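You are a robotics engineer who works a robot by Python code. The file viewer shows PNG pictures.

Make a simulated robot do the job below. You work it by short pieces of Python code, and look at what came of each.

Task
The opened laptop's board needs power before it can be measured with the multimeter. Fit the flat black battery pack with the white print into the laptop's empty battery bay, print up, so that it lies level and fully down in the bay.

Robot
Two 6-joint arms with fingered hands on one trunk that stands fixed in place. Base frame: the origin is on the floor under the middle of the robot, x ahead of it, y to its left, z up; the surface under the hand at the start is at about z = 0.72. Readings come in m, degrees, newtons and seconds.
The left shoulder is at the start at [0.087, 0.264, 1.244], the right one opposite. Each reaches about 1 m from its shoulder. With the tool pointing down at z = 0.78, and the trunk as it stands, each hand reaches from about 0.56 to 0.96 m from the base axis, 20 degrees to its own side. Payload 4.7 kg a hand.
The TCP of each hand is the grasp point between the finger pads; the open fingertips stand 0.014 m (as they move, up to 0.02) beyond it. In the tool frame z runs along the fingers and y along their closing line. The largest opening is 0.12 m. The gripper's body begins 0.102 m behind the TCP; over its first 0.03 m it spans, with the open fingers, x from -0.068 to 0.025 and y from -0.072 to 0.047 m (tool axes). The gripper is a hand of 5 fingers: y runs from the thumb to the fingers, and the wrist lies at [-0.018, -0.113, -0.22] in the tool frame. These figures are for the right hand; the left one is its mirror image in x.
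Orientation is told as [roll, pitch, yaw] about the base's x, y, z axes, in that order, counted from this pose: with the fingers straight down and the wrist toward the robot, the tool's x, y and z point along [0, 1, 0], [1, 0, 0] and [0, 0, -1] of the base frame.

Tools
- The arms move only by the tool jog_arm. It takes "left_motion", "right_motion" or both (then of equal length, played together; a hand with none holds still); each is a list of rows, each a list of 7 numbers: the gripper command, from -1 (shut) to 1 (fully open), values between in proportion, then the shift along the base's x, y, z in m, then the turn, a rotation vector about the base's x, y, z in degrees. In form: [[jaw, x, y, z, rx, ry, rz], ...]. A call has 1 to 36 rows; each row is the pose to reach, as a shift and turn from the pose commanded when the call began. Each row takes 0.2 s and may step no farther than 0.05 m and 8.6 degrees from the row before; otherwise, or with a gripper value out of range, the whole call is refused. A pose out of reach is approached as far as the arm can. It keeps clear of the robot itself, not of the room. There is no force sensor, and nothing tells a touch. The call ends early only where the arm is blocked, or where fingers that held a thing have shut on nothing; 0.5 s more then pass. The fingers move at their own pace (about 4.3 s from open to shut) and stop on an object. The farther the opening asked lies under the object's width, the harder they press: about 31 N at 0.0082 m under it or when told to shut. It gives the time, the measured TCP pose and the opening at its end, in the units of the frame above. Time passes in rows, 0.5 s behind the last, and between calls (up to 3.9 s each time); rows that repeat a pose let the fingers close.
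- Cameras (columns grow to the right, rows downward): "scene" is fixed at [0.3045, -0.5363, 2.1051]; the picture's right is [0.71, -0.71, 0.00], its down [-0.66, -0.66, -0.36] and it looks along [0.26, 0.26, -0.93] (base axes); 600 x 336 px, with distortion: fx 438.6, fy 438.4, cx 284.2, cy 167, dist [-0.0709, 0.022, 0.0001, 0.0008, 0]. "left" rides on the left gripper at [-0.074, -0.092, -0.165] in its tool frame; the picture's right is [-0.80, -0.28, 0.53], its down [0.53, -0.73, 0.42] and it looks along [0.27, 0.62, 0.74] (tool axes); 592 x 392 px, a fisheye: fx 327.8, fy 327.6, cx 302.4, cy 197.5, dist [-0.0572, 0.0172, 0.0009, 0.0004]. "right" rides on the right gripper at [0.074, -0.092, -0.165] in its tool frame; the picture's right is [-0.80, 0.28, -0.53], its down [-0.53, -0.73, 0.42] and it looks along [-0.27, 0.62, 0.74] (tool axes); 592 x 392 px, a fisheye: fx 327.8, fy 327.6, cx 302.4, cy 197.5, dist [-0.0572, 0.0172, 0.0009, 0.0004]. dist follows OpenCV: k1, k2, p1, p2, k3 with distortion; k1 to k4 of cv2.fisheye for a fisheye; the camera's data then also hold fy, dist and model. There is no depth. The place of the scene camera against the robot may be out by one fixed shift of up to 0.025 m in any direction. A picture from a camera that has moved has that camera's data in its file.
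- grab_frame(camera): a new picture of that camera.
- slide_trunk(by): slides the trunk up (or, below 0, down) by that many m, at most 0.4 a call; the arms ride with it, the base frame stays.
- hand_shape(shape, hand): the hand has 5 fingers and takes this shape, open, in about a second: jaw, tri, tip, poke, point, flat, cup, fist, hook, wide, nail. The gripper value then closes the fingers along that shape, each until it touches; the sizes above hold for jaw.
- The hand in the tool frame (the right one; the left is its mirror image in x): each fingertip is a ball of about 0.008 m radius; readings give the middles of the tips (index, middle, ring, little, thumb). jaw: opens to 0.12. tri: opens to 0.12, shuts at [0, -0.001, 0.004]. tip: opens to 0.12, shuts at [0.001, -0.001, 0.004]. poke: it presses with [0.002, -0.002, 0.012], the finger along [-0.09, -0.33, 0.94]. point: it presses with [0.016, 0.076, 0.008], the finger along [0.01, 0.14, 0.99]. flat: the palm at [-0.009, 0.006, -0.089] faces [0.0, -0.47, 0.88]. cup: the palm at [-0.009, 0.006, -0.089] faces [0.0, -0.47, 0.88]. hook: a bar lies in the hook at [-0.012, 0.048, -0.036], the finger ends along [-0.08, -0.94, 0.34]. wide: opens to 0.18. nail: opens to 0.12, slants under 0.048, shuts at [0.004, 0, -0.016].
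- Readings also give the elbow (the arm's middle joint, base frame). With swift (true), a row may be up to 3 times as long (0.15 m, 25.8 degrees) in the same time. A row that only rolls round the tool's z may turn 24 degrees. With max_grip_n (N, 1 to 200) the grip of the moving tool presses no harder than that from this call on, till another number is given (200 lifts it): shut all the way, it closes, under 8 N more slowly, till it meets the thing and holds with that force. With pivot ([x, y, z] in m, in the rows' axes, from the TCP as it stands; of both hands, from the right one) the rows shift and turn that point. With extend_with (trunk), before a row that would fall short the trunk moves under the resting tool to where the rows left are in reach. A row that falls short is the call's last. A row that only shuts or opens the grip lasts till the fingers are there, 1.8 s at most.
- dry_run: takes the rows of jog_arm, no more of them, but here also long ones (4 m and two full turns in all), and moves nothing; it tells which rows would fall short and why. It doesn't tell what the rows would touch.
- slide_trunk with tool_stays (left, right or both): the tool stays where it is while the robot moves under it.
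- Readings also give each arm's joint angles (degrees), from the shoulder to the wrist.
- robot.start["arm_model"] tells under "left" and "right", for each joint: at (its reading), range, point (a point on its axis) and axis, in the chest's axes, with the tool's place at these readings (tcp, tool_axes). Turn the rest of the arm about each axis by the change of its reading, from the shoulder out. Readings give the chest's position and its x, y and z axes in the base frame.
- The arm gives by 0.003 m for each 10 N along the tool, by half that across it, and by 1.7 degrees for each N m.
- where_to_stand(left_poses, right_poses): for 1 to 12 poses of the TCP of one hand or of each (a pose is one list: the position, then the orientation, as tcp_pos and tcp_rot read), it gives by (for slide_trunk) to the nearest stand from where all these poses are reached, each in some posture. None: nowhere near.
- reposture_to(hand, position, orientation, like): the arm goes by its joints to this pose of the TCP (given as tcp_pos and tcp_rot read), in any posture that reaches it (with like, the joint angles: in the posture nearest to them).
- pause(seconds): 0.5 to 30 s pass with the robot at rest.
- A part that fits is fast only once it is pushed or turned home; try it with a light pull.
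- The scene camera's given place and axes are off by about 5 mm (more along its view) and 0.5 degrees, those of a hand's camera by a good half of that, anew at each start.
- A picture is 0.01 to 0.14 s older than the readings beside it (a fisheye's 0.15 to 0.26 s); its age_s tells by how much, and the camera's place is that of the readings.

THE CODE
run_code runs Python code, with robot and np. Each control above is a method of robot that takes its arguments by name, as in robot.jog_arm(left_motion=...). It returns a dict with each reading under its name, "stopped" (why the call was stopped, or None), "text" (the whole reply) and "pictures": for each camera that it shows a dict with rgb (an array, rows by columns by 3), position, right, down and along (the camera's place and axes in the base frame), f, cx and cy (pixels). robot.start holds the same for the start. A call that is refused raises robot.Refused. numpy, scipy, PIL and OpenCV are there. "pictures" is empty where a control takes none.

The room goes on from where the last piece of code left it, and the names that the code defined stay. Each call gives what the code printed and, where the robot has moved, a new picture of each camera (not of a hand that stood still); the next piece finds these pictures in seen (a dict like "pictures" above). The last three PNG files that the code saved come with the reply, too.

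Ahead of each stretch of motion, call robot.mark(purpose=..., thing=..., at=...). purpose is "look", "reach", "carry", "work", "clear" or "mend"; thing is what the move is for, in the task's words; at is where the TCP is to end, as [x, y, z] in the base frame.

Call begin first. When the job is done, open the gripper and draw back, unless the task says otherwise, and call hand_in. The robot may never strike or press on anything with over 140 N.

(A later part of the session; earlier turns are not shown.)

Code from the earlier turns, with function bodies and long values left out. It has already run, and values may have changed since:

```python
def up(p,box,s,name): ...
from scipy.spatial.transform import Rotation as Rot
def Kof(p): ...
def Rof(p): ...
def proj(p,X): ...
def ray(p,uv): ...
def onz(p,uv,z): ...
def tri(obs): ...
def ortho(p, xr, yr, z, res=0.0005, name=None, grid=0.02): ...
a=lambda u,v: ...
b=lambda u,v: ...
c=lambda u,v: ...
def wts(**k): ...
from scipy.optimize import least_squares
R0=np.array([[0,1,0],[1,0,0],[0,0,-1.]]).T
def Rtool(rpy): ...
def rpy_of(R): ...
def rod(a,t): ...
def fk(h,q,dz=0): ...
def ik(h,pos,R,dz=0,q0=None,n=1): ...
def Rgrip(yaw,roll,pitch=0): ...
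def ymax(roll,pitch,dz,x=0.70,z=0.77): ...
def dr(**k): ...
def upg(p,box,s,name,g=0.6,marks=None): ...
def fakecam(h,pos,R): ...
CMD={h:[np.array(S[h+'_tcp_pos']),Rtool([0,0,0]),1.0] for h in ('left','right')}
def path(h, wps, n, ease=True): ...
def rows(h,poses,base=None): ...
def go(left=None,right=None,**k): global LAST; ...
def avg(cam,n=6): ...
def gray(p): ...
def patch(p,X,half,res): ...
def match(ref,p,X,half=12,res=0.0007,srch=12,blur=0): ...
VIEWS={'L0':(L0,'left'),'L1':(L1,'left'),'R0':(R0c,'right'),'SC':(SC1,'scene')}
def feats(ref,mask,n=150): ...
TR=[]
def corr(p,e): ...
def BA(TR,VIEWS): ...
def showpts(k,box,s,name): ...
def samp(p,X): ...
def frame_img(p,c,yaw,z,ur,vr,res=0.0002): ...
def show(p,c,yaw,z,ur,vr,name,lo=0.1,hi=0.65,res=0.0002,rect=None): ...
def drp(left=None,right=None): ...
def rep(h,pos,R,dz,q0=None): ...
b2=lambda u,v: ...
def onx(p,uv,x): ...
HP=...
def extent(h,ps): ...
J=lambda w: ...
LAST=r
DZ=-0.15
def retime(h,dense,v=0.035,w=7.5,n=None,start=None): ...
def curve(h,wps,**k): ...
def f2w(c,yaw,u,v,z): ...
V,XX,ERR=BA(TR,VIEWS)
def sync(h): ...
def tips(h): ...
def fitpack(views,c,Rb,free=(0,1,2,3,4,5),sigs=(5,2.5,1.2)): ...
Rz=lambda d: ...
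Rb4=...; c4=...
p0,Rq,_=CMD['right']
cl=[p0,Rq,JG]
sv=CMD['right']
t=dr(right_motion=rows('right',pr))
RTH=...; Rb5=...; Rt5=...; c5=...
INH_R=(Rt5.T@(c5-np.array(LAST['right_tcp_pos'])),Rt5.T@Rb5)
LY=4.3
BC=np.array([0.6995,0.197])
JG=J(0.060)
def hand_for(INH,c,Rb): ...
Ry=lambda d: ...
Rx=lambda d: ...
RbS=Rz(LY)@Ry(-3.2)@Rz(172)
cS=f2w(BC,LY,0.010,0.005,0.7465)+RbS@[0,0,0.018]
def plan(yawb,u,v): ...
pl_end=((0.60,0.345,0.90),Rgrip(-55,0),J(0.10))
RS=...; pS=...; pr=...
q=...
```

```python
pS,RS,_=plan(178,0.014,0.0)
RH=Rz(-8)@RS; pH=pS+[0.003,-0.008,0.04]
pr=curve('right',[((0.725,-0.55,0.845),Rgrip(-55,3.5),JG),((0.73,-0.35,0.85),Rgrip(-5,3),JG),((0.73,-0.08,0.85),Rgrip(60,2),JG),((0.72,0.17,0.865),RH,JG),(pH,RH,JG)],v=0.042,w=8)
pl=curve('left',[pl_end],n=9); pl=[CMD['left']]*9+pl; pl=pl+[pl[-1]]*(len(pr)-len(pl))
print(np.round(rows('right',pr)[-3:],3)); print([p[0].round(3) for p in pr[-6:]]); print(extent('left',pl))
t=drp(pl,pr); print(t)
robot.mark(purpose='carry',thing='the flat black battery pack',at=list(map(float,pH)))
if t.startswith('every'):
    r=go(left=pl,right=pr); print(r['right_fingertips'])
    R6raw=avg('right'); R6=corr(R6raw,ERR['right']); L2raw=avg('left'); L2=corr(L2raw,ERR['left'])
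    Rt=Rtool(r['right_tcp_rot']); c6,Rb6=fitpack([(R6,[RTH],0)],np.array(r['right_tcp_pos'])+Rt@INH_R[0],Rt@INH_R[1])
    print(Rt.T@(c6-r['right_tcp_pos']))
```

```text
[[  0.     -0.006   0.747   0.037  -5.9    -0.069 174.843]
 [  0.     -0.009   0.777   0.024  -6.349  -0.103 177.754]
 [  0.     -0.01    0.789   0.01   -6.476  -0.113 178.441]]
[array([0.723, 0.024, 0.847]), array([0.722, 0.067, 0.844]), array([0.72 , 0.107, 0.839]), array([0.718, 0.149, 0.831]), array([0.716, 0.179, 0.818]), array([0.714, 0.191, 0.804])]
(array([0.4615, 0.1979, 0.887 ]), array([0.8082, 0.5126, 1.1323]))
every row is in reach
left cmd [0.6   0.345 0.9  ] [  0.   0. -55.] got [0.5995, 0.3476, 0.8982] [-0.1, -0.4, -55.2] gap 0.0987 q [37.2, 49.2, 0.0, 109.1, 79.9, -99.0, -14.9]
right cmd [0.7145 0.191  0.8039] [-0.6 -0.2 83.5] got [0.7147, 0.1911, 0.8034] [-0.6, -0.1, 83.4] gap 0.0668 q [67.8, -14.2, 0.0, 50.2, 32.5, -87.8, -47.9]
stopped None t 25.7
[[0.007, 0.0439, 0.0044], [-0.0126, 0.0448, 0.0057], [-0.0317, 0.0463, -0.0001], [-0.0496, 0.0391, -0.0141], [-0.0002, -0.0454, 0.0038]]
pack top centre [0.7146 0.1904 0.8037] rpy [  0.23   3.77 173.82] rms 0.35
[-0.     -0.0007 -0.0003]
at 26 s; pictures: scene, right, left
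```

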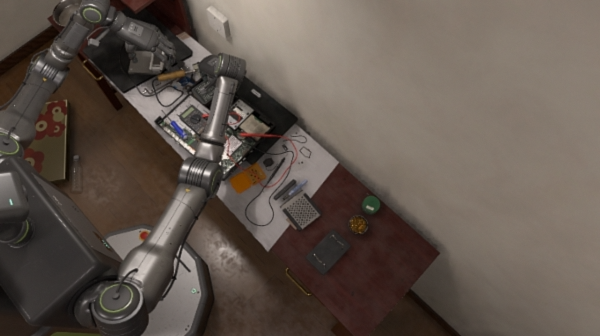

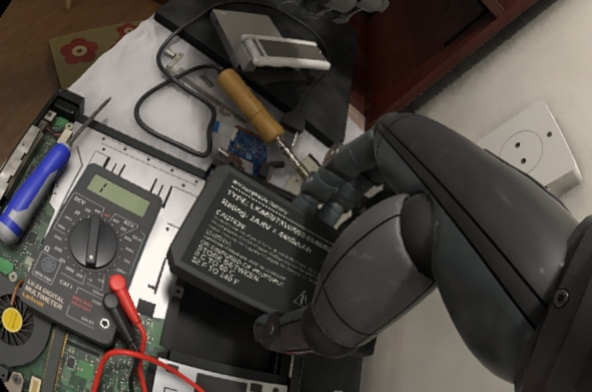

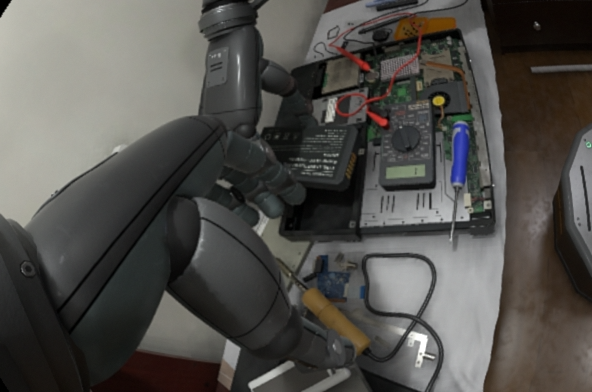

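```python
def box(c,Rb,z0=0,hu=0.0722,hv=0.0383): return c+np.array([[hu,hv,z0],[hu,-hv,z0],[-hu,-hv,z0],[-hu,hv,z0]])@Rb.T
BAY=lambda z:np.array([f2w(BC,LY,u,v,z) for u,v in ((.0395,.0744),(.0395,-.0744),(-.0395,-.0744),(-.0395,.0744))])
RbS=Rz(LY)@Ry(-3.2)@Rz(178); cS=f2w(BC,LY,0.014,0,0.7467)+RbS@[0,0,0.018]
for p,bx,s,nm in ((L2,(250,70,450,260),6,'a.png'),(R6,(60,130,340,392),4,'b.png')):
    upg(p,np.array(bx),s,nm,0.5,[(proj(p,BAY(0.743)),(255,255,0)),(proj(p,box(c6,Rb6)),(255,0,0)),(proj(p,box(c6,Rb6,-0.018)),(255,0,255)),(proj(p,box(cS,RbS,-0.018)),(0,255,0))])
```

```text
at 26 s; pictures: a.png, b.png
```

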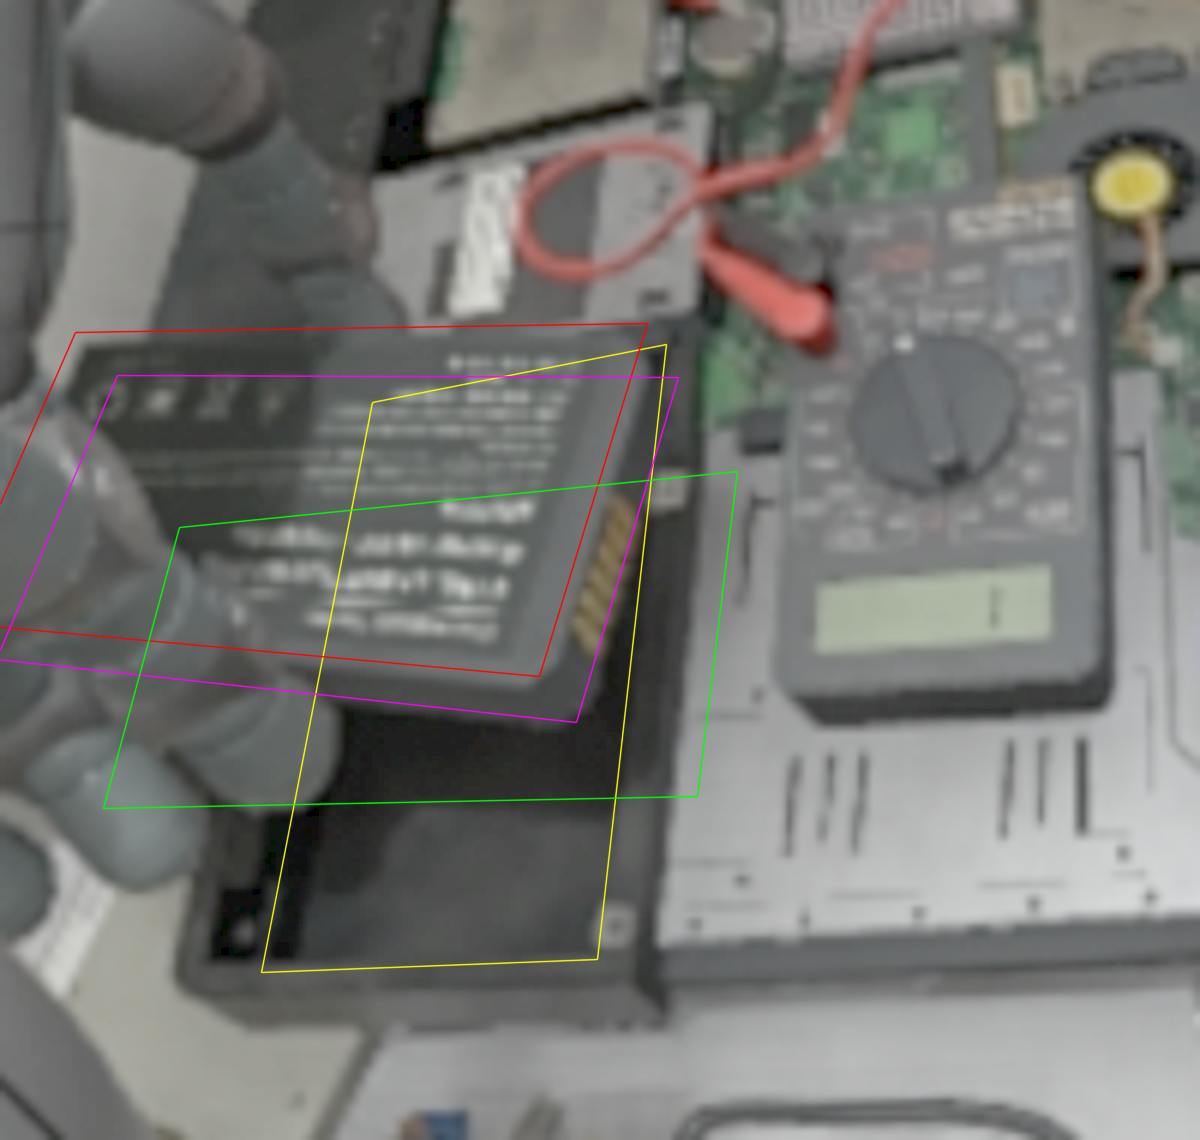

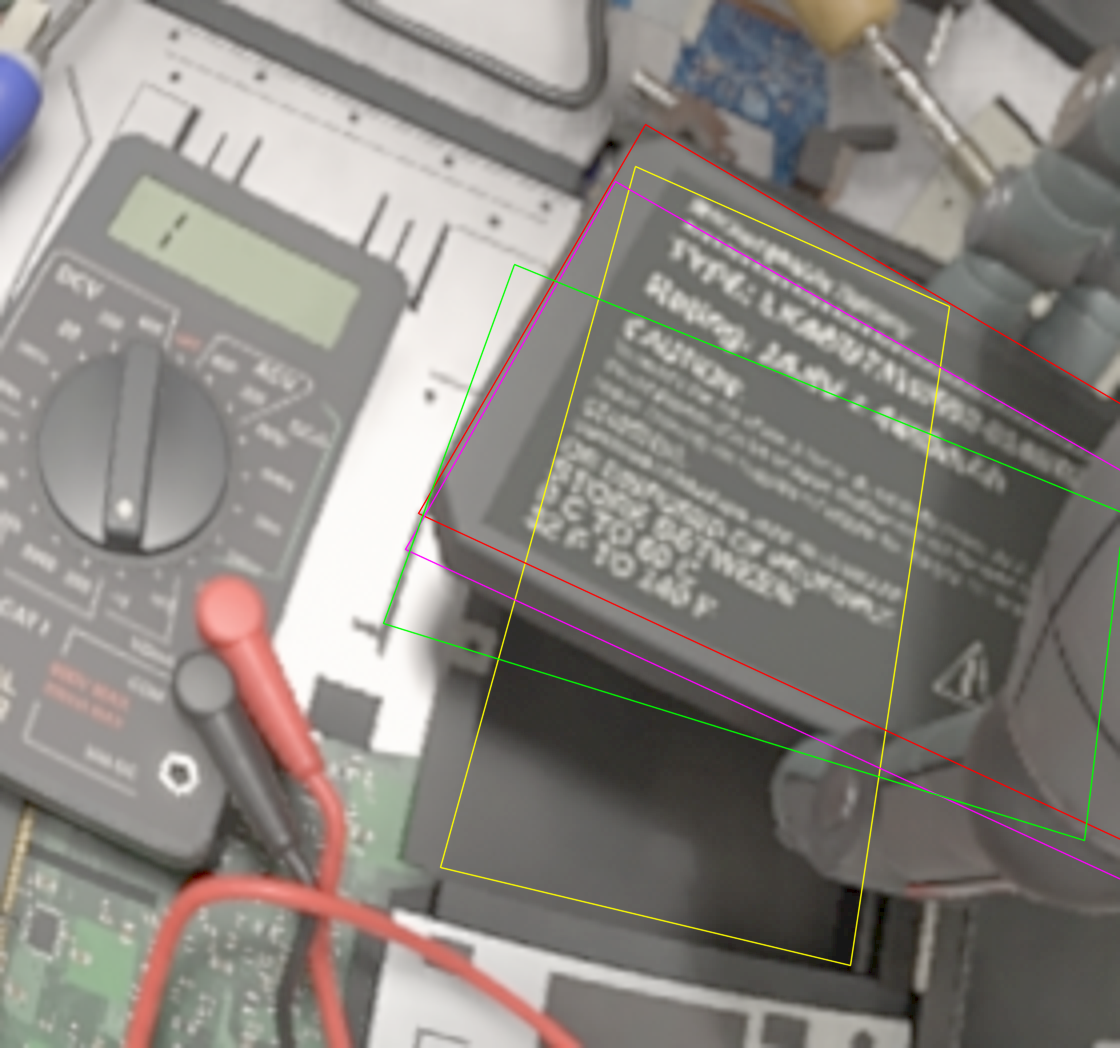

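```python
sync('right'); INH_R=(Rt.T@(c6-np.array(LAST['right_tcp_pos'])),Rt.T@Rb6)
cS=f2w(BC,LY,0.014,0.001,0.7465)+RbS@[0,0,0.017]
pS,RS=hand_for(INH_R,cS,RbS)
pr=curve('right',[(pS+[0,0,0.022],RS,JG),(pS,RS,JG)],v=0.01,w=4)
t=drp(None,pr); print(len(pr),t)
robot.mark(purpose='carry',thing='the flat black battery pack',at=list(map(float,pS)))
if t.startswith('every'):
    r=go(right=pr); print(r['right_fingertips'])
    R7raw=avg('right'); R7=corr(R7raw,ERR['right']); L3=corr(avg('left'),ERR['left'])
    Rt=Rtool(r['right_tcp_rot']); c7,Rb7=fitpack([(R7,[RTH],0)],np.array(r['right_tcp_pos'])+Rt@INH_R[0],Rt@INH_R[1])
    print(Rt.T@(c7-r['right_tcp_pos']))
    upg(L3,np.array((260,120,400,260)),7,'a.png',0.45)
```

```text
6 every row is in reach
right cmd [0.7124 0.1997 0.7632] [-0.  -0.4 91.9] got [0.7134, 0.2005, 0.7639] [0.1, -0.3, 91.7] gap 0.0668 q [70.7, -13.9, 0.0, 37.5, 37.8, -83.0, -59.6]
stopped None t 27.2
[[0.007, 0.0439, 0.0044], [-0.0126, 0.0448, 0.0057], [-0.0317, 0.0463, -0.0001], [-0.0496, 0.0391, -0.0141], [-0.0002, -0.0454, 0.0038]]
pack top centre [0.7144 0.1984 0.7638] rpy [  -0.3     3.18 -178.06] rms 0.36
[-0.001  -0.0021  0.0001]
at 27 s; pictures: scene, right, a.png
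```

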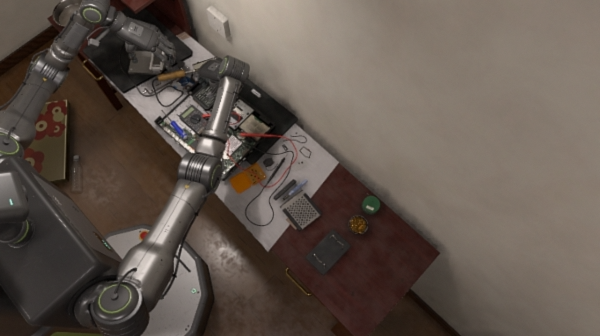

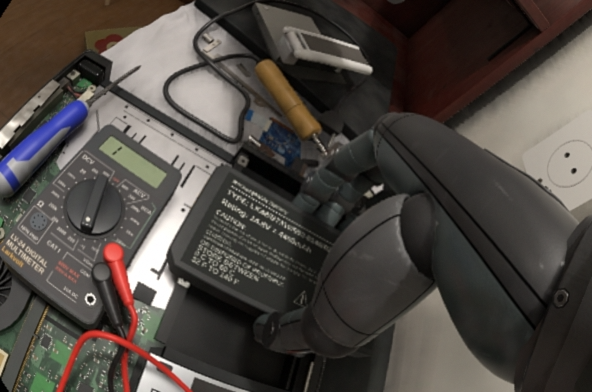

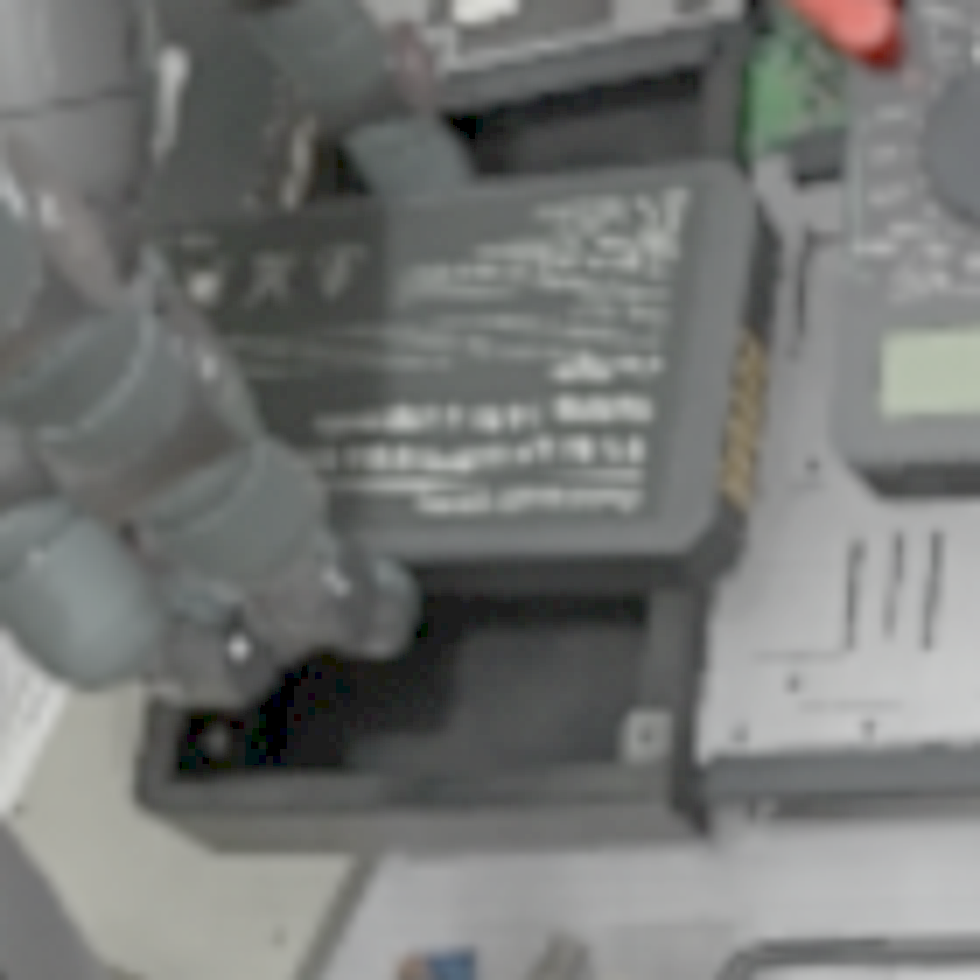

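```python
sync('left')
p0,Rq,_=CMD['right']; JO=J(0.096)
op=[p0-[0,0,0.0005],Rq,JO]
robot.mark(purpose='clear',thing='the flat black battery pack',at=[0.72,-0.04,0.86])
sv=CMD['right']; CMD['right']=[p0,Rq,JO]
pr=[[p0,Rq,JO]]+curve('right',[(p0+[0,0,0.07],Rq,JO),(p0+[0,-0.01,0.105],Rq,JO),((0.72,0.09,0.86),Rgrip(72,0),JO),((0.72,-0.04,0.86),Rgrip(50,0),JO)],v=0.032)
CMD['right']=sv
def lgrasp(c,Rb): return c+Rb@[0.005,0,0.0005],Rb@Rz(90)@Rx(-2)@R0
GL,RL=lgrasp(c7,Rb7)
pl=curve('left',[((0.67,0.25,0.89),Rgrip(-75,0),J(0.10)),(GL+[0,0,0.09],RL,J(0.098)),(GL+[0,0,0.04],RL,JO)],v=0.028)
pl=[CMD['left']]*7+pl; pr=pr+[pr[-1]]*(len(pl)-len(pr))
for a_,b_ in zip(pl,pr):
    A=a_[0]+(HP*[-1,1,1])@a_[1].T;B=b_[0]+HP@b_[1].T
    print(a_[0].round(3),b_[0].round(3),round(A[:,1].min()-B[:,1].max(),3))
print(extent('left',pl),extent('right',pr)); t=drp(pl,pr); print(t)
if t.startswith('every'):
    r=go(left=pl,right=pr); print(r['left_fingertips'])
    L4raw=avg('left'); R8raw=avg('right')
```

```text
[0.6   0.348 0.898] [0.712 0.2   0.763] -0.027
[0.6   0.348 0.898] [0.712 0.2   0.776] -0.027
[0.6   0.348 0.898] [0.712 0.198 0.799] -0.025
[0.6   0.348 0.898] [0.713 0.188 0.826] -0.014
[0.6   0.348 0.898] [0.714 0.167 0.845] 0.006
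[0.6   0.348 0.898] [0.715 0.139 0.854] 0.032
[0.6   0.348 0.898] [0.717 0.112 0.858] 0.059
[0.606 0.338 0.897] [0.718 0.082 0.86 ] 0.078
[0.619 0.321 0.895] [0.719 0.054 0.86 ] 0.088
[0.634 0.299 0.891] [0.719 0.024 0.86 ] 0.097
[0.65  0.279 0.886] [ 0.72  -0.005  0.86 ] 0.106
[0.665 0.258 0.878] [ 0.72  -0.026  0.86 ] 0.109
[0.679 0.238 0.868] [ 0.72 -0.04  0.86] 0.104
[0.693 0.22  0.854] [ 0.72 -0.04  0.86] 0.087
[0.704 0.206 0.835] [ 0.72 -0.04  0.86] 0.074
[0.709 0.199 0.816] [ 0.72 -0.04  0.86] 0.068
[0.709 0.198 0.804] [ 0.72 -0.04  0.86] 0.067
(array([0.4607, 0.1108, 0.79  ]), array([0.7838, 0.5167, 1.1179])) (array([ 0.5788, -0.2031,  0.7496]), array([0.8274, 0.288 , 1.0804]))
every row is in reach
left cmd [0.7094 0.1983 0.804 ] [  1.2   0.3 -88. ] got [0.7095, 0.1979, 0.8064] [0.8, 0.6, -88.1] gap 0.0958 q [50.4, 19.8, 0.0, 77.3, 61.1, -110.0, -57.9]
right cmd [ 0.72 -0.04  0.86] [ 0.  0. 50.] got [0.7197, -0.0398, 0.8612] [0.2, -0.1, 50.4] gap 0.0982 q [53.3, 1.7, 0.0, 90.6, 29.5, -106.1, -18.3]
stopped None t 32.1
[[-0.0078, 0.0564, 0.0055], [0.013, 0.0571, 0.0056], [0.0325, 0.0581, 0.0], [0.0516, 0.0581, -0.0184], [0.0004, -0.0572, 0.0048]]
at 32 s; pictures: scene, right, left
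```

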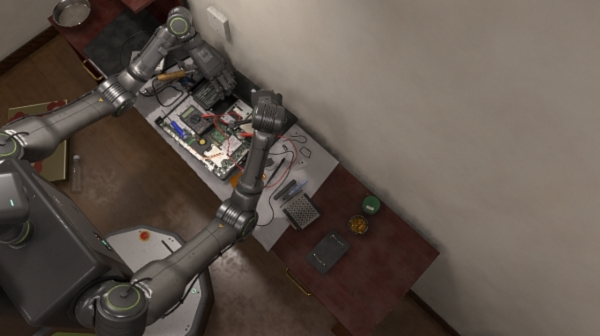

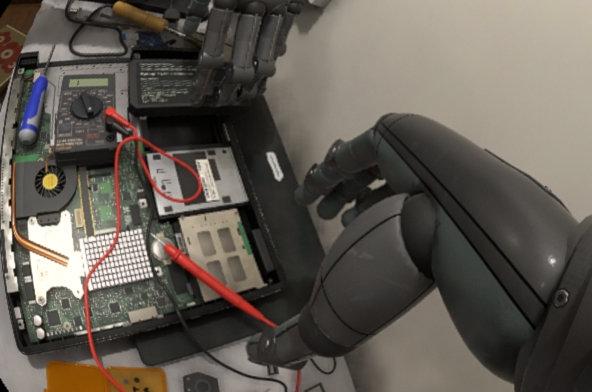

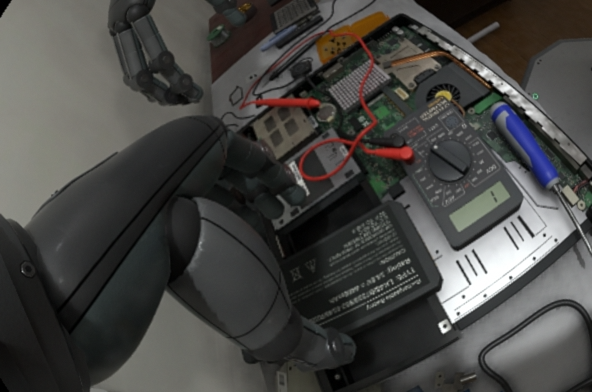

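```python
for k,p,h in (('L2',L2raw,'left'),('L4',L4raw,'left'),('R6',R6raw,'right'),('R7',R7raw,'right'),('R8',R8raw,'right')):
    VIEWS[k]=(p,h); V[k]=corr(p,ERR[h])
NEW=('L2','L4','R6','R7','R8')
for o,X in zip(TR,XX):
    if 'L1' in o:
        for k in NEW:
            m=match(V['L1'],V[k],onz(V['L1'],o['L1'],X[2])[0],res=0.0005,srch=10)
            if m and m[0]>0.88:o[k]=m[1]
mask=np.zeros((392,592),np.uint8); mask[120:335,380:590]=255
have=np.array([o['L1'] for o in TR if 'L1' in o])
for uv in feats(V['L1'],mask,200):
    if np.linalg.norm(have-uv,axis=1).min()<3: continue
    best=None
    for z in np.arange(0.73,0.775,0.005):
        m=match(V['L1'],V['R6'],onz(V['L1'],uv,z)[0],res=0.0005,srch=6)
        if m and (best is None or m[0]>best[0]): best=m
    if best and best[0]>0.88:
        X,_=tri([(V['L1'],uv),(V['R6'],best[1])]); o={'L1':uv}; X=onz(V['L1'],uv,X[2])[0]
        for k in NEW:
            m=match(V['L1'],V[k],X,res=0.0005,srch=8)
            if m and m[0]>0.88:o[k]=m[1]
        if len(o)>2: TR.append(o)
print(len(TR),{k:sum(k in o for o in TR) for k in VIEWS})
V,XX,ERR=BA(TR,VIEWS)
LTH=[(0,220),(100,160),(215,112),(275,150),(312,190),(285,225),(275,240),(298,310),(355,330),(358,365),(300,375),(240,362),(200,392),(0,392)]
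c8,Rb8=fitpack([(V['L4'],[LTH],0)],c7,Rb7)
c8b,_=fitpack([(corr(L4raw,ERR['left']),[LTH],0)],c8,Rb8)
c8c,_=fitpack([(V['L4'],[LTH],0),(V['R8'],[[(198,0),(300,0),(300,120),(192,120)]],1.5)],c8,Rb8)
show(V['L1'],BC,LY,0.743,(-0.06,0.07),(-0.10,0.09),'a.png',rect=(-39.5,39.5,-74.4,74.4),res=0.00015)
show(V['L4'],BC,LY,0.743,(-0.06,0.07),(-0.10,0.09),'b.png',0.05,0.55,rect=(-39.5,39.5,-74.4,74.4),res=0.00015)
show(V['R7'],BC,LY,0.743,(-0.06,0.07),(-0.10,0.09),'c.png',0.05,0.55,rect=(-39.5,39.5,-74.4,74.4),res=0.00015)
```

```text
135 {'L0': 64, 'L1': 90, 'R0': 69, 'SC': 83, 'R1': 46, 'R2': 8, 'L2': 52, 'L4': 57, 'R6': 34, 'R7': 19, 'R8': 40}
{'L0': 0.2, 'L1': 0.15, 'R0': 0.13, 'SC': 0.21, 'R1': 0.13, 'R2': 0.04, 'L2': 0.24, 'L4': 0.14, 'R6': 0.12, 'R7': 0.13, 'R8': 0.17}
[[ 0.001   0.0005 -0.0008  0.0035 -0.0035  0.0038]
 [ 0.0005  0.0019 -0.0014 -0.0018 -0.0052  0.0008]
 [ 0.0081  0.0006  0.0132  0.0008 -0.0056  0.0023]
 [ 0.0006 -0.0003  0.0005 -0.0006 -0.0008 -0.    ]
 [ 0.0002  0.0001  0.0003  0.0007 -0.0006 -0.0004]
 [-0.0005 -0.0002  0.      0.0003  0.0003 -0.0005]
 [ 0.      0.      0.      0.     -0.0001  0.    ]
 [ 0.0007  0.0008  0.0001  0.0005 -0.0009  0.0004]
 [-0.0001  0.0002 -0.0001  0.0002  0.     -0.0001]
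 [ 0.0001  0.0005 -0.0006 -0.0005  0.0001 -0.0002]
 [-0.0008 -0.0004 -0.0003  0.0006  0.0011  0.0008]
 [-0.0005  0.0008  0.0012  0.0004 -0.0002  0.0004]
 [ 0.0003 -0.0008 -0.0011 -0.0006  0.0004 -0.0001]
 [ 0.     -0.0007 -0.0001 -0.0009  0.0002 -0.0001]]
pack top centre [0.7138 0.1996 0.7627] rpy [   0.25    3.32 -178.02] rms 0.29
pack top centre [0.7132 0.1999 0.7619] rpy [   0.2     3.3  -178.09] rms 0.29
pack top centre [0.7135 0.2001 0.7638] rpy [  -0.29    3.22 -178.02] rms 0.37
at 32 s; pictures: a.png, b.png, c.png
```

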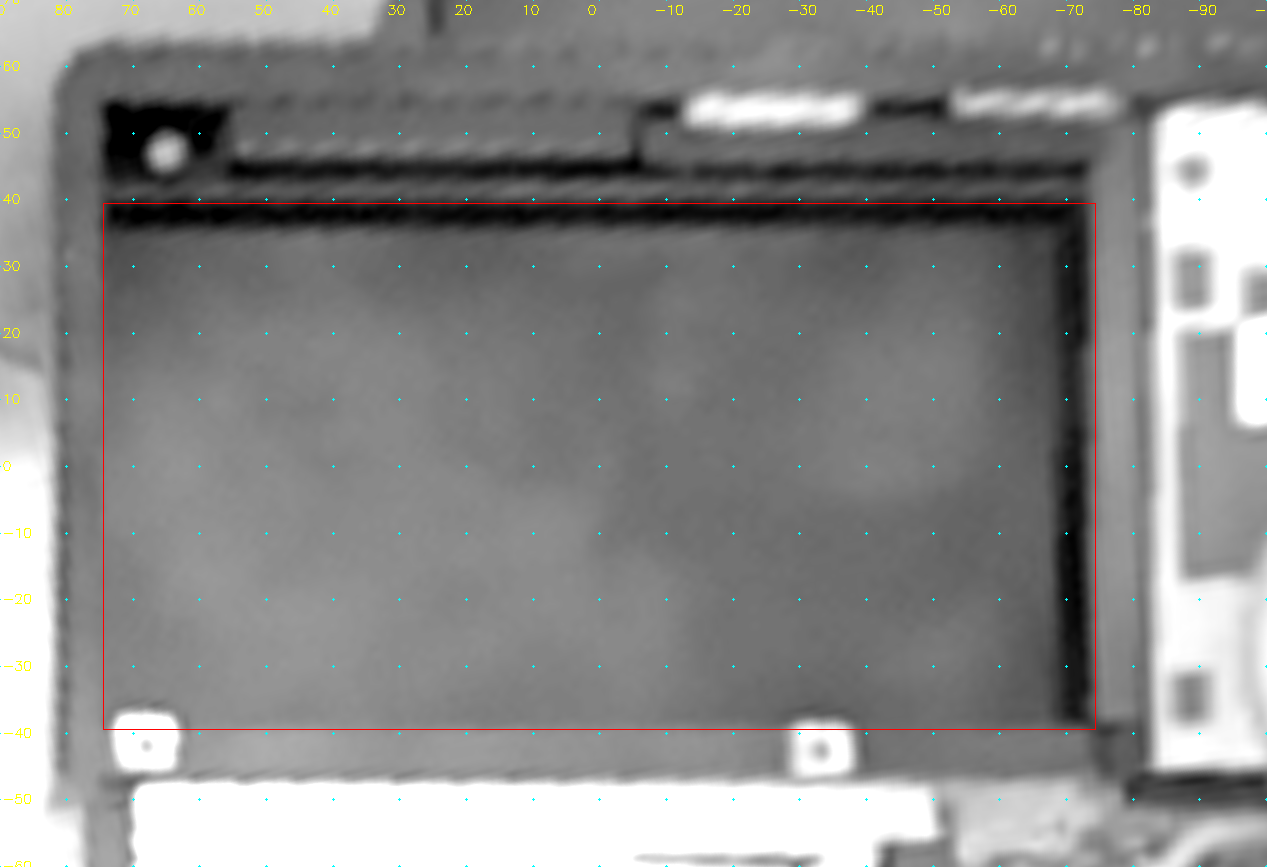

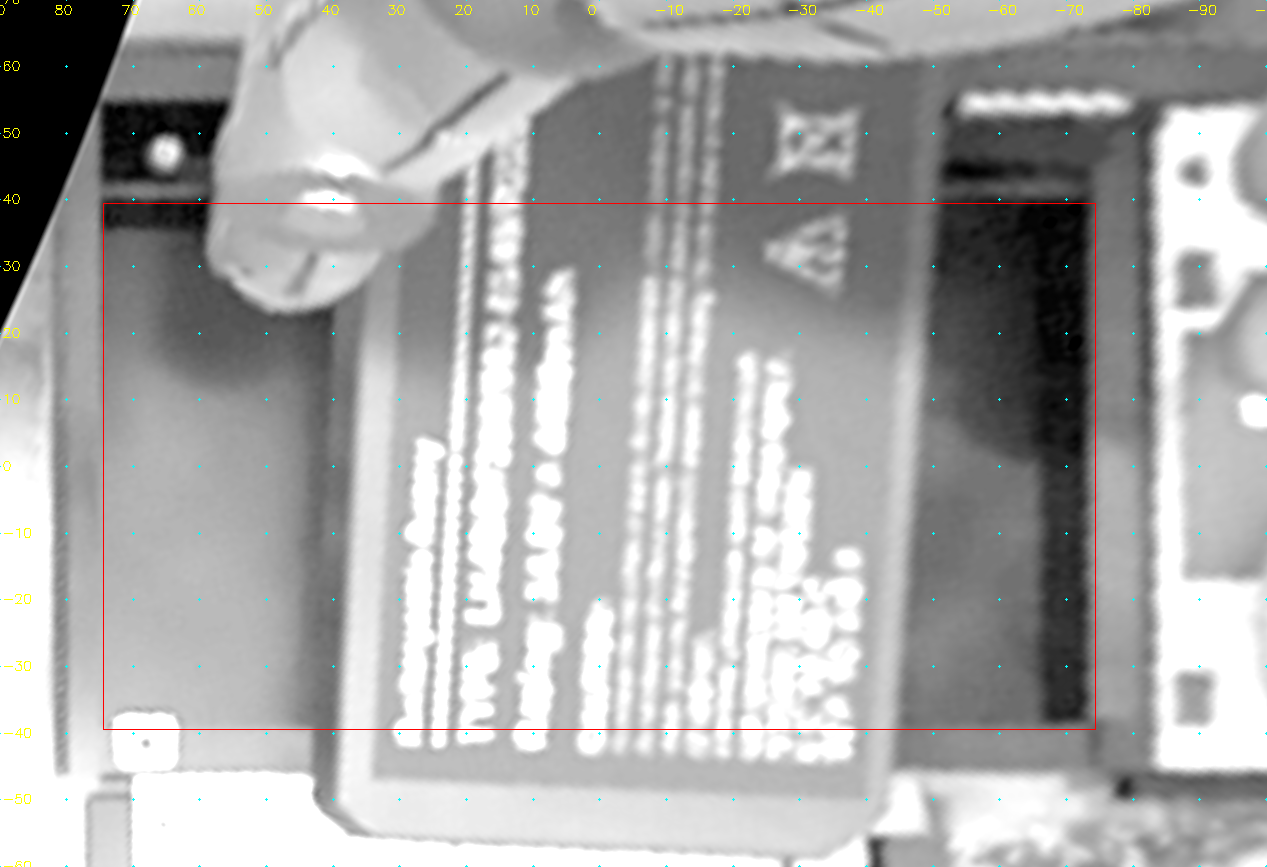

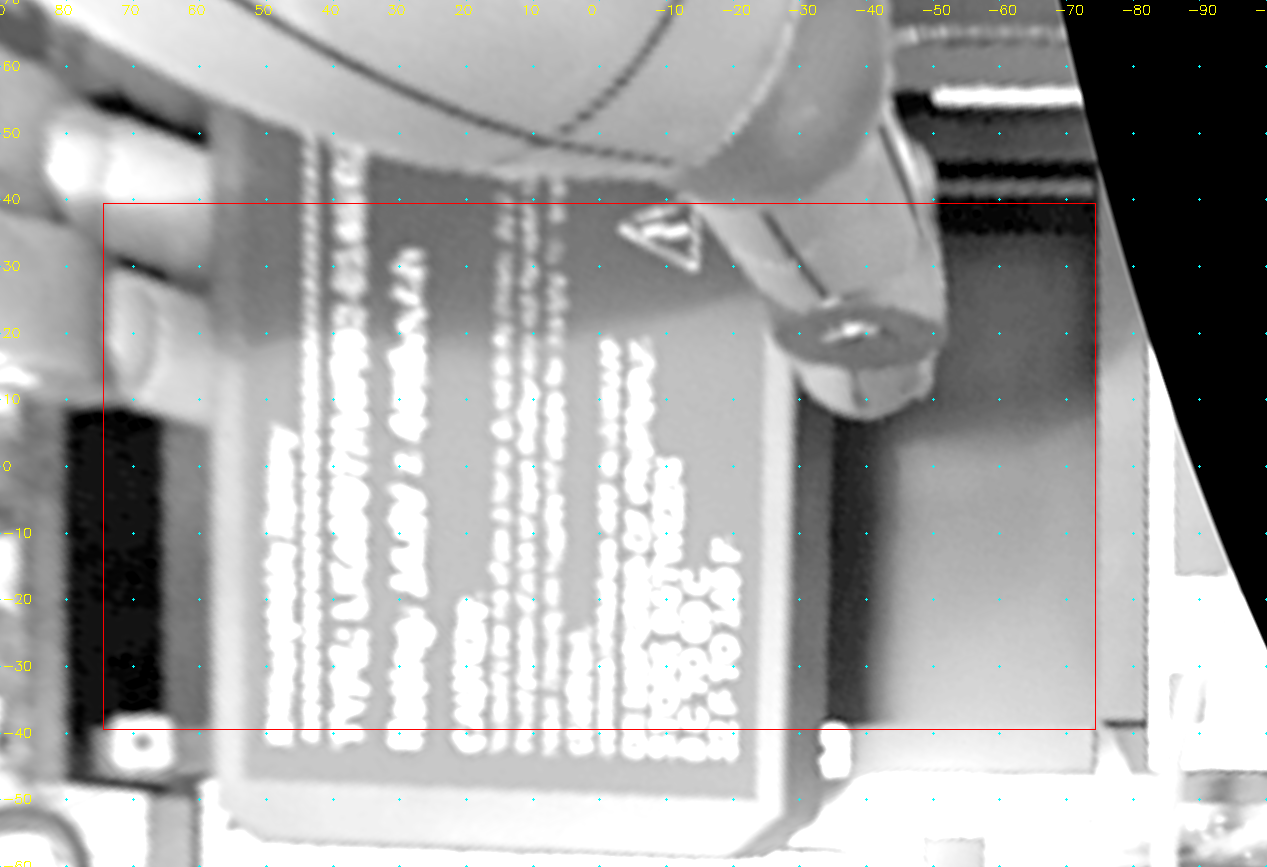

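```python
BC=f2w(BC,LY,0.0007,0.0006,0)[:2]
sync('left')
GL=c8b+Rb8@[0.004,0,0.0008]; RL=Rb8@Rz(90)@Rx(-4)@R0
pl=curve('left',[(GL+[0,0,0.02],RL,JO),(GL,RL,JO)],v=0.013)+[[GL,RL,J(0.062)]]
t=drp(pl); print(len(pl),t)
robot.mark(purpose='reach',thing='the flat black battery pack',at=list(map(float,GL)))
if t.startswith('every'):
    r=go(left=pl); print(r['left_fingertips'])
    L5raw=avg('left'); L5=corr(L5raw,ERR['left'])
    LTH=[(0,220),(100,160),(215,112),(275,150),(312,190),(290,225),(270,235),(292,298),(345,312),(348,352),(300,362),(240,360),(200,392),(0,392)]
    c9,Rb9=fitpack([(L5,[LTH],0)],c8,Rb8)
    Rt=Rtool(r['left_tcp_rot']); INH_L=(Rt.T@(c9-r['left_tcp_pos']),Rt.T@Rb9); print(INH_L[0]); print((tips('left')-c9)@Rb9)
```

```text
6 every row is in reach
left cmd [0.7092 0.1998 0.7624] [ -0.7  -0.2 -88. ] got [0.7091, 0.2004, 0.7616] [-0.2, -0.3, -88.0] gap 0.0675 q [47.7, 18.8, 0.0, 74.2, 59.6, -107.1, -62.1]
stopped None t 35.0
[[-0.007, 0.0443, 0.005], [0.0141, 0.0449, 0.0055], [0.0335, 0.0449, 0.0003], [0.0509, 0.0398, -0.0143], [-0.0009, -0.0455, 0.0042]]
pack top centre [0.714  0.1986 0.7622] rpy [   0.41    3.36 -176.72] rms 0.36
[ 0.0048  0.002  -0.0006]
[[ 0.0131  0.0421 -0.0049]
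 [-0.008   0.0431 -0.0067]
 [-0.0276  0.0435 -0.0027]
 [-0.046   0.0389  0.0108]
 [ 0.0049 -0.0476 -0.0044]]
at 35 s; pictures: scene, left
```

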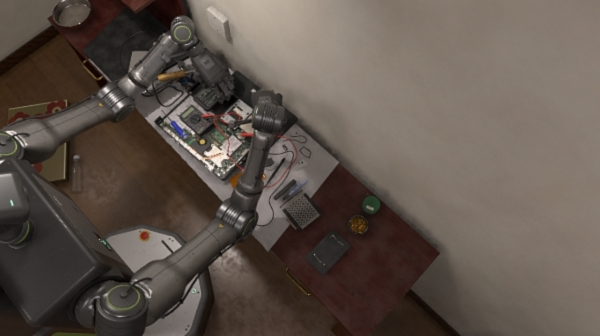

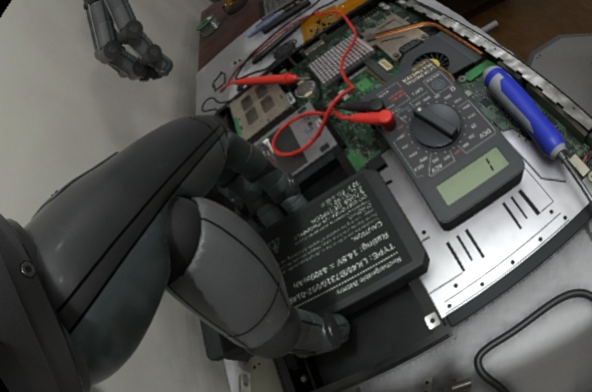

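```python
sync('left'); JL=J(0.062)
def bayp(ue,v,ze,tilt,yaw=0):
    # pose of the pack's top centre from its near bottom edge (ue, ze) in the bay frame
    Rb=Rz(LY+yaw)@Ry(-tilt)@Rz(-90); return f2w(BC,LY,ue,v,ze)+Rb@[0,0.03825,0.017],Rb
def inbay(c,Rb):
    B=(box(c,Rb,-0.017,0.0722,0.03825)-[*BC,0])@Rz(LY)*1e3
    print('bottom corners u,v,z (far-right, near-right, near-left, far-left)\n',B.round(1)); return B
cH,RbH=bayp(-0.0365,0,0.7535,5); pH,RH=hand_for(INH_L,cH,RbH); inbay(cH,RbH)
p0,Rq,_=CMD['left']
pl=curve('left',[(p0+[0,0,0.018],Rq,JL),(p0+[0,0.006,0.028],Rz(15)@Rq,JL),(pH+[0.006,0.008,0.016],Rz(-10)@RH,JL),(pH+[0,0,0.01],RH,JL),(pH,RH,JL)],v=0.008,w=7)
for p,R,j in pl:
    B=(box(p+R@INH_L[0],R@INH_L[1],-0.017)-[*BC,0])@Rz(LY)*1e3; print(rpy_of(R).round(0),B[:2].round(0).tolist(),B[:,2].min().round(0))
print(extent('left',pl),rep('left',pH,RH,DZ)); t=drp(pl); print(len(pl),t)
def locate(raw,h,refs=('L1','R6','R7','L4')):
    p=corr(raw,ERR[h]); X3=[];U=[]
    for o,X in zip(TR,XX):
        if X[1]<-0.06 or len(o)<3 or max(np.linalg.norm(proj(V[k],X)[0]-o[k]) for k in o)>0.7: continue
        best=None
        for k in refs:
            if k in o:
                m=match(V[k],p,onz(V[k],o[k],X[2])[0],res=0.0005,srch=8)
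                if m and (best is None or m[0]>best[0]): best=m
        if best and best[0]>0.88: X3.append(X);U.append(best[1])
    X3=np.array(X3);U=np.array(U); sg=np.r_[[0.001]*3,[0.0025]*3]
    s=least_squares(lambda x:np.r_[((proj(corr(p,x*sg),X3)-U)/0.3).ravel(),x],np.zeros(6),loss='soft_l1')
    print('located',len(U),'res',np.median(np.abs(s.fun[:-6]*0.3)).round(2),(s.x*sg*1e3).round(1)); return corr(p,s.x*sg)
robot.mark(purpose='carry',thing='the flat black battery pack',at=list(map(float,pH)))
if t.startswith('every'):
    r=go(left=pl); print(r['left_fingertips'])
    L6raw=avg('left'); R9raw=avg('right')
```

```text
bottom corners u,v,z (far-right, near-right, near-left, far-left)
 [[ 39.7 -72.2 760.2]
 [-36.5 -72.2 753.5]
 [-36.5  72.2 753.5]
 [ 39.7  72.2 760.2]]
[ -0.  -0. -88.] [[-58.0, -37.0, 745.0], [-57.0, 39.0, 744.0]] 744.0
[ -0.  -0. -85.] [[-56.0, -40.0, 751.0], [-58.0, 37.0, 750.0]] 750.0
[ -0.  -1. -78.] [[-51.0, -47.0, 757.0], [-62.0, 29.0, 756.0]] 756.0
[ -0.  -1. -71.] [[-45.0, -53.0, 761.0], [-65.0, 21.0, 759.0]] 759.0
[ -0.  -2. -65.] [[-38.0, -59.0, 763.0], [-67.0, 12.0, 761.0]] 761.0
[ -0.  -2. -58.] [[-30.0, -65.0, 765.0], [-68.0, 2.0, 762.0]] 762.0
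[ -1.  -3. -51.] [[-23.0, -69.0, 767.0], [-68.0, -7.0, 763.0]] 763.0
[ -1.  -3. -44.] [[-15.0, -73.0, 768.0], [-67.0, -16.0, 764.0]] 764.0
[ -1.  -3. -37.] [[-6.0, -75.0, 769.0], [-64.0, -26.0, 764.0]] 764.0
[ -2.  -4. -30.] [[3.0, -77.0, 769.0], [-61.0, -35.0, 764.0]] 764.0
[ -2.  -4. -24.] [[11.0, -77.0, 770.0], [-57.0, -43.0, 764.0]] 764.0
[ -2.  -4. -17.] [[19.0, -77.0, 770.0], [-53.0, -52.0, 764.0]] 764.0
[ -3.  -5. -10.] [[27.0, -76.0, 769.0], [-47.0, -59.0, 763.0]] 763.0
[-3. -5. -3.] [[35.0, -74.0, 768.0], [-41.0, -66.0, 761.0]] 761.0
[-3. -5.  2.] [[39.0, -72.0, 764.0], [-37.0, -71.0, 757.0]] 757.0
[-3. -5.  3.] [[40.0, -72.0, 760.0], [-37.0, -72.0, 753.0]] 753.0
(array([0.5015, 0.1036, 0.7494]), array([0.8154, 0.3813, 1.0023])) 0.000 [  34.    4.    0.  109.    1. -100.   14.] el [0.34 0.27 0.75]
16 every row is in reach
left cmd [0.6986 0.1927 0.7733] [-3.5 -5.   3. ] got [0.6979, 0.1921, 0.7743] [-3.3, -4.9, 3.2] gap 0.0677 q [33.6, 3.8, 0.0, 110.1, -0.1, -100.3, 13.8]
stopped None t 38.9
[[-0.0066, 0.0444, 0.0045], [0.0132, 0.0439, 0.0049], [0.0326, 0.0441, 0.0001], [0.0509, 0.0398, -0.0143], [-0.0002, -0.0455, 0.0043]]
at 39 s; pictures: scene, left
```

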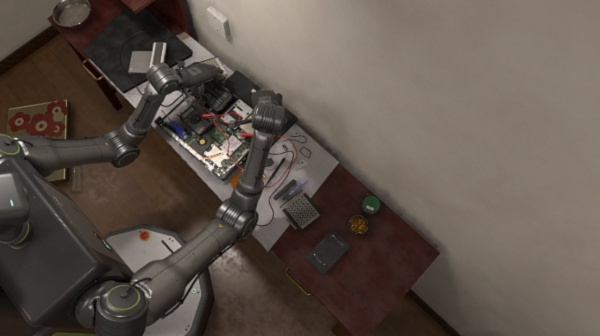

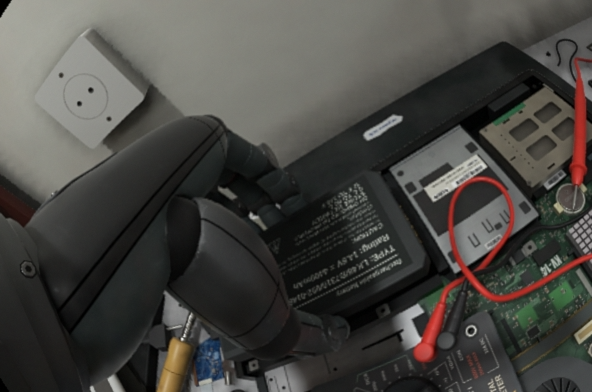

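```python
L6=locate(L6raw,'left'); R9=locate(R9raw,'right',('R8',))
Rt=Rtool(LAST['left_tcp_rot']); g=(np.array(LAST['left_tcp_pos'])+Rt@INH_L[0],Rt@INH_L[1]); inbay(*g)
c10,Rb10=fitpack([(L6,[LTH],0)],*g); inbay(c10,Rb10)
def overlay(p,bx,s,nm,c,Rb):
    def dens(Q): return np.vstack([np.linspace(Q[i],Q[(i+1)%4],12) for i in range(4)])
    upg(p,np.array(bx),s,nm,0.45,[(proj(p,dens(BAY(0.7425))),(255,255,0)),(proj(p,dens(box(c,Rb))),(255,0,0)),(proj(p,dens(box(c,Rb,-0.017))),(255,0,255))])
overlay(L6,(215,150,465,392),5,'a.png',c10,Rb10); overlay(R9,(110,0,270,170),7,'b.png',c10,Rb10)
```

```text
located 21 res 0.18 [ 0.3 -0.2 -2.2 -1.7 -3.6  4.8]
located 34 res 0.09 [-0.1 -1.   0.1 -1.   0.3 -0.1]
bottom corners u,v,z (far-right, near-right, near-left, far-left)
 [[ 39.2 -72.6 760.9]
 [-37.1 -72.8 754.3]
 [-37.5  71.6 754.8]
 [ 38.7  71.8 761.3]]
pack top centre [0.6974 0.1972 0.7743] rpy [  4.9   -0.31 -85.95] rms 0.38
bottom corners u,v,z (far-right, near-right, near-left, far-left)
 [[ 36.5 -72.7 761.1]
 [-39.8 -72.4 754.5]
 [-39.1  72.  753.7]
 [ 37.1  71.7 760.3]]
at 39 s; pictures: a.png, b.png
```

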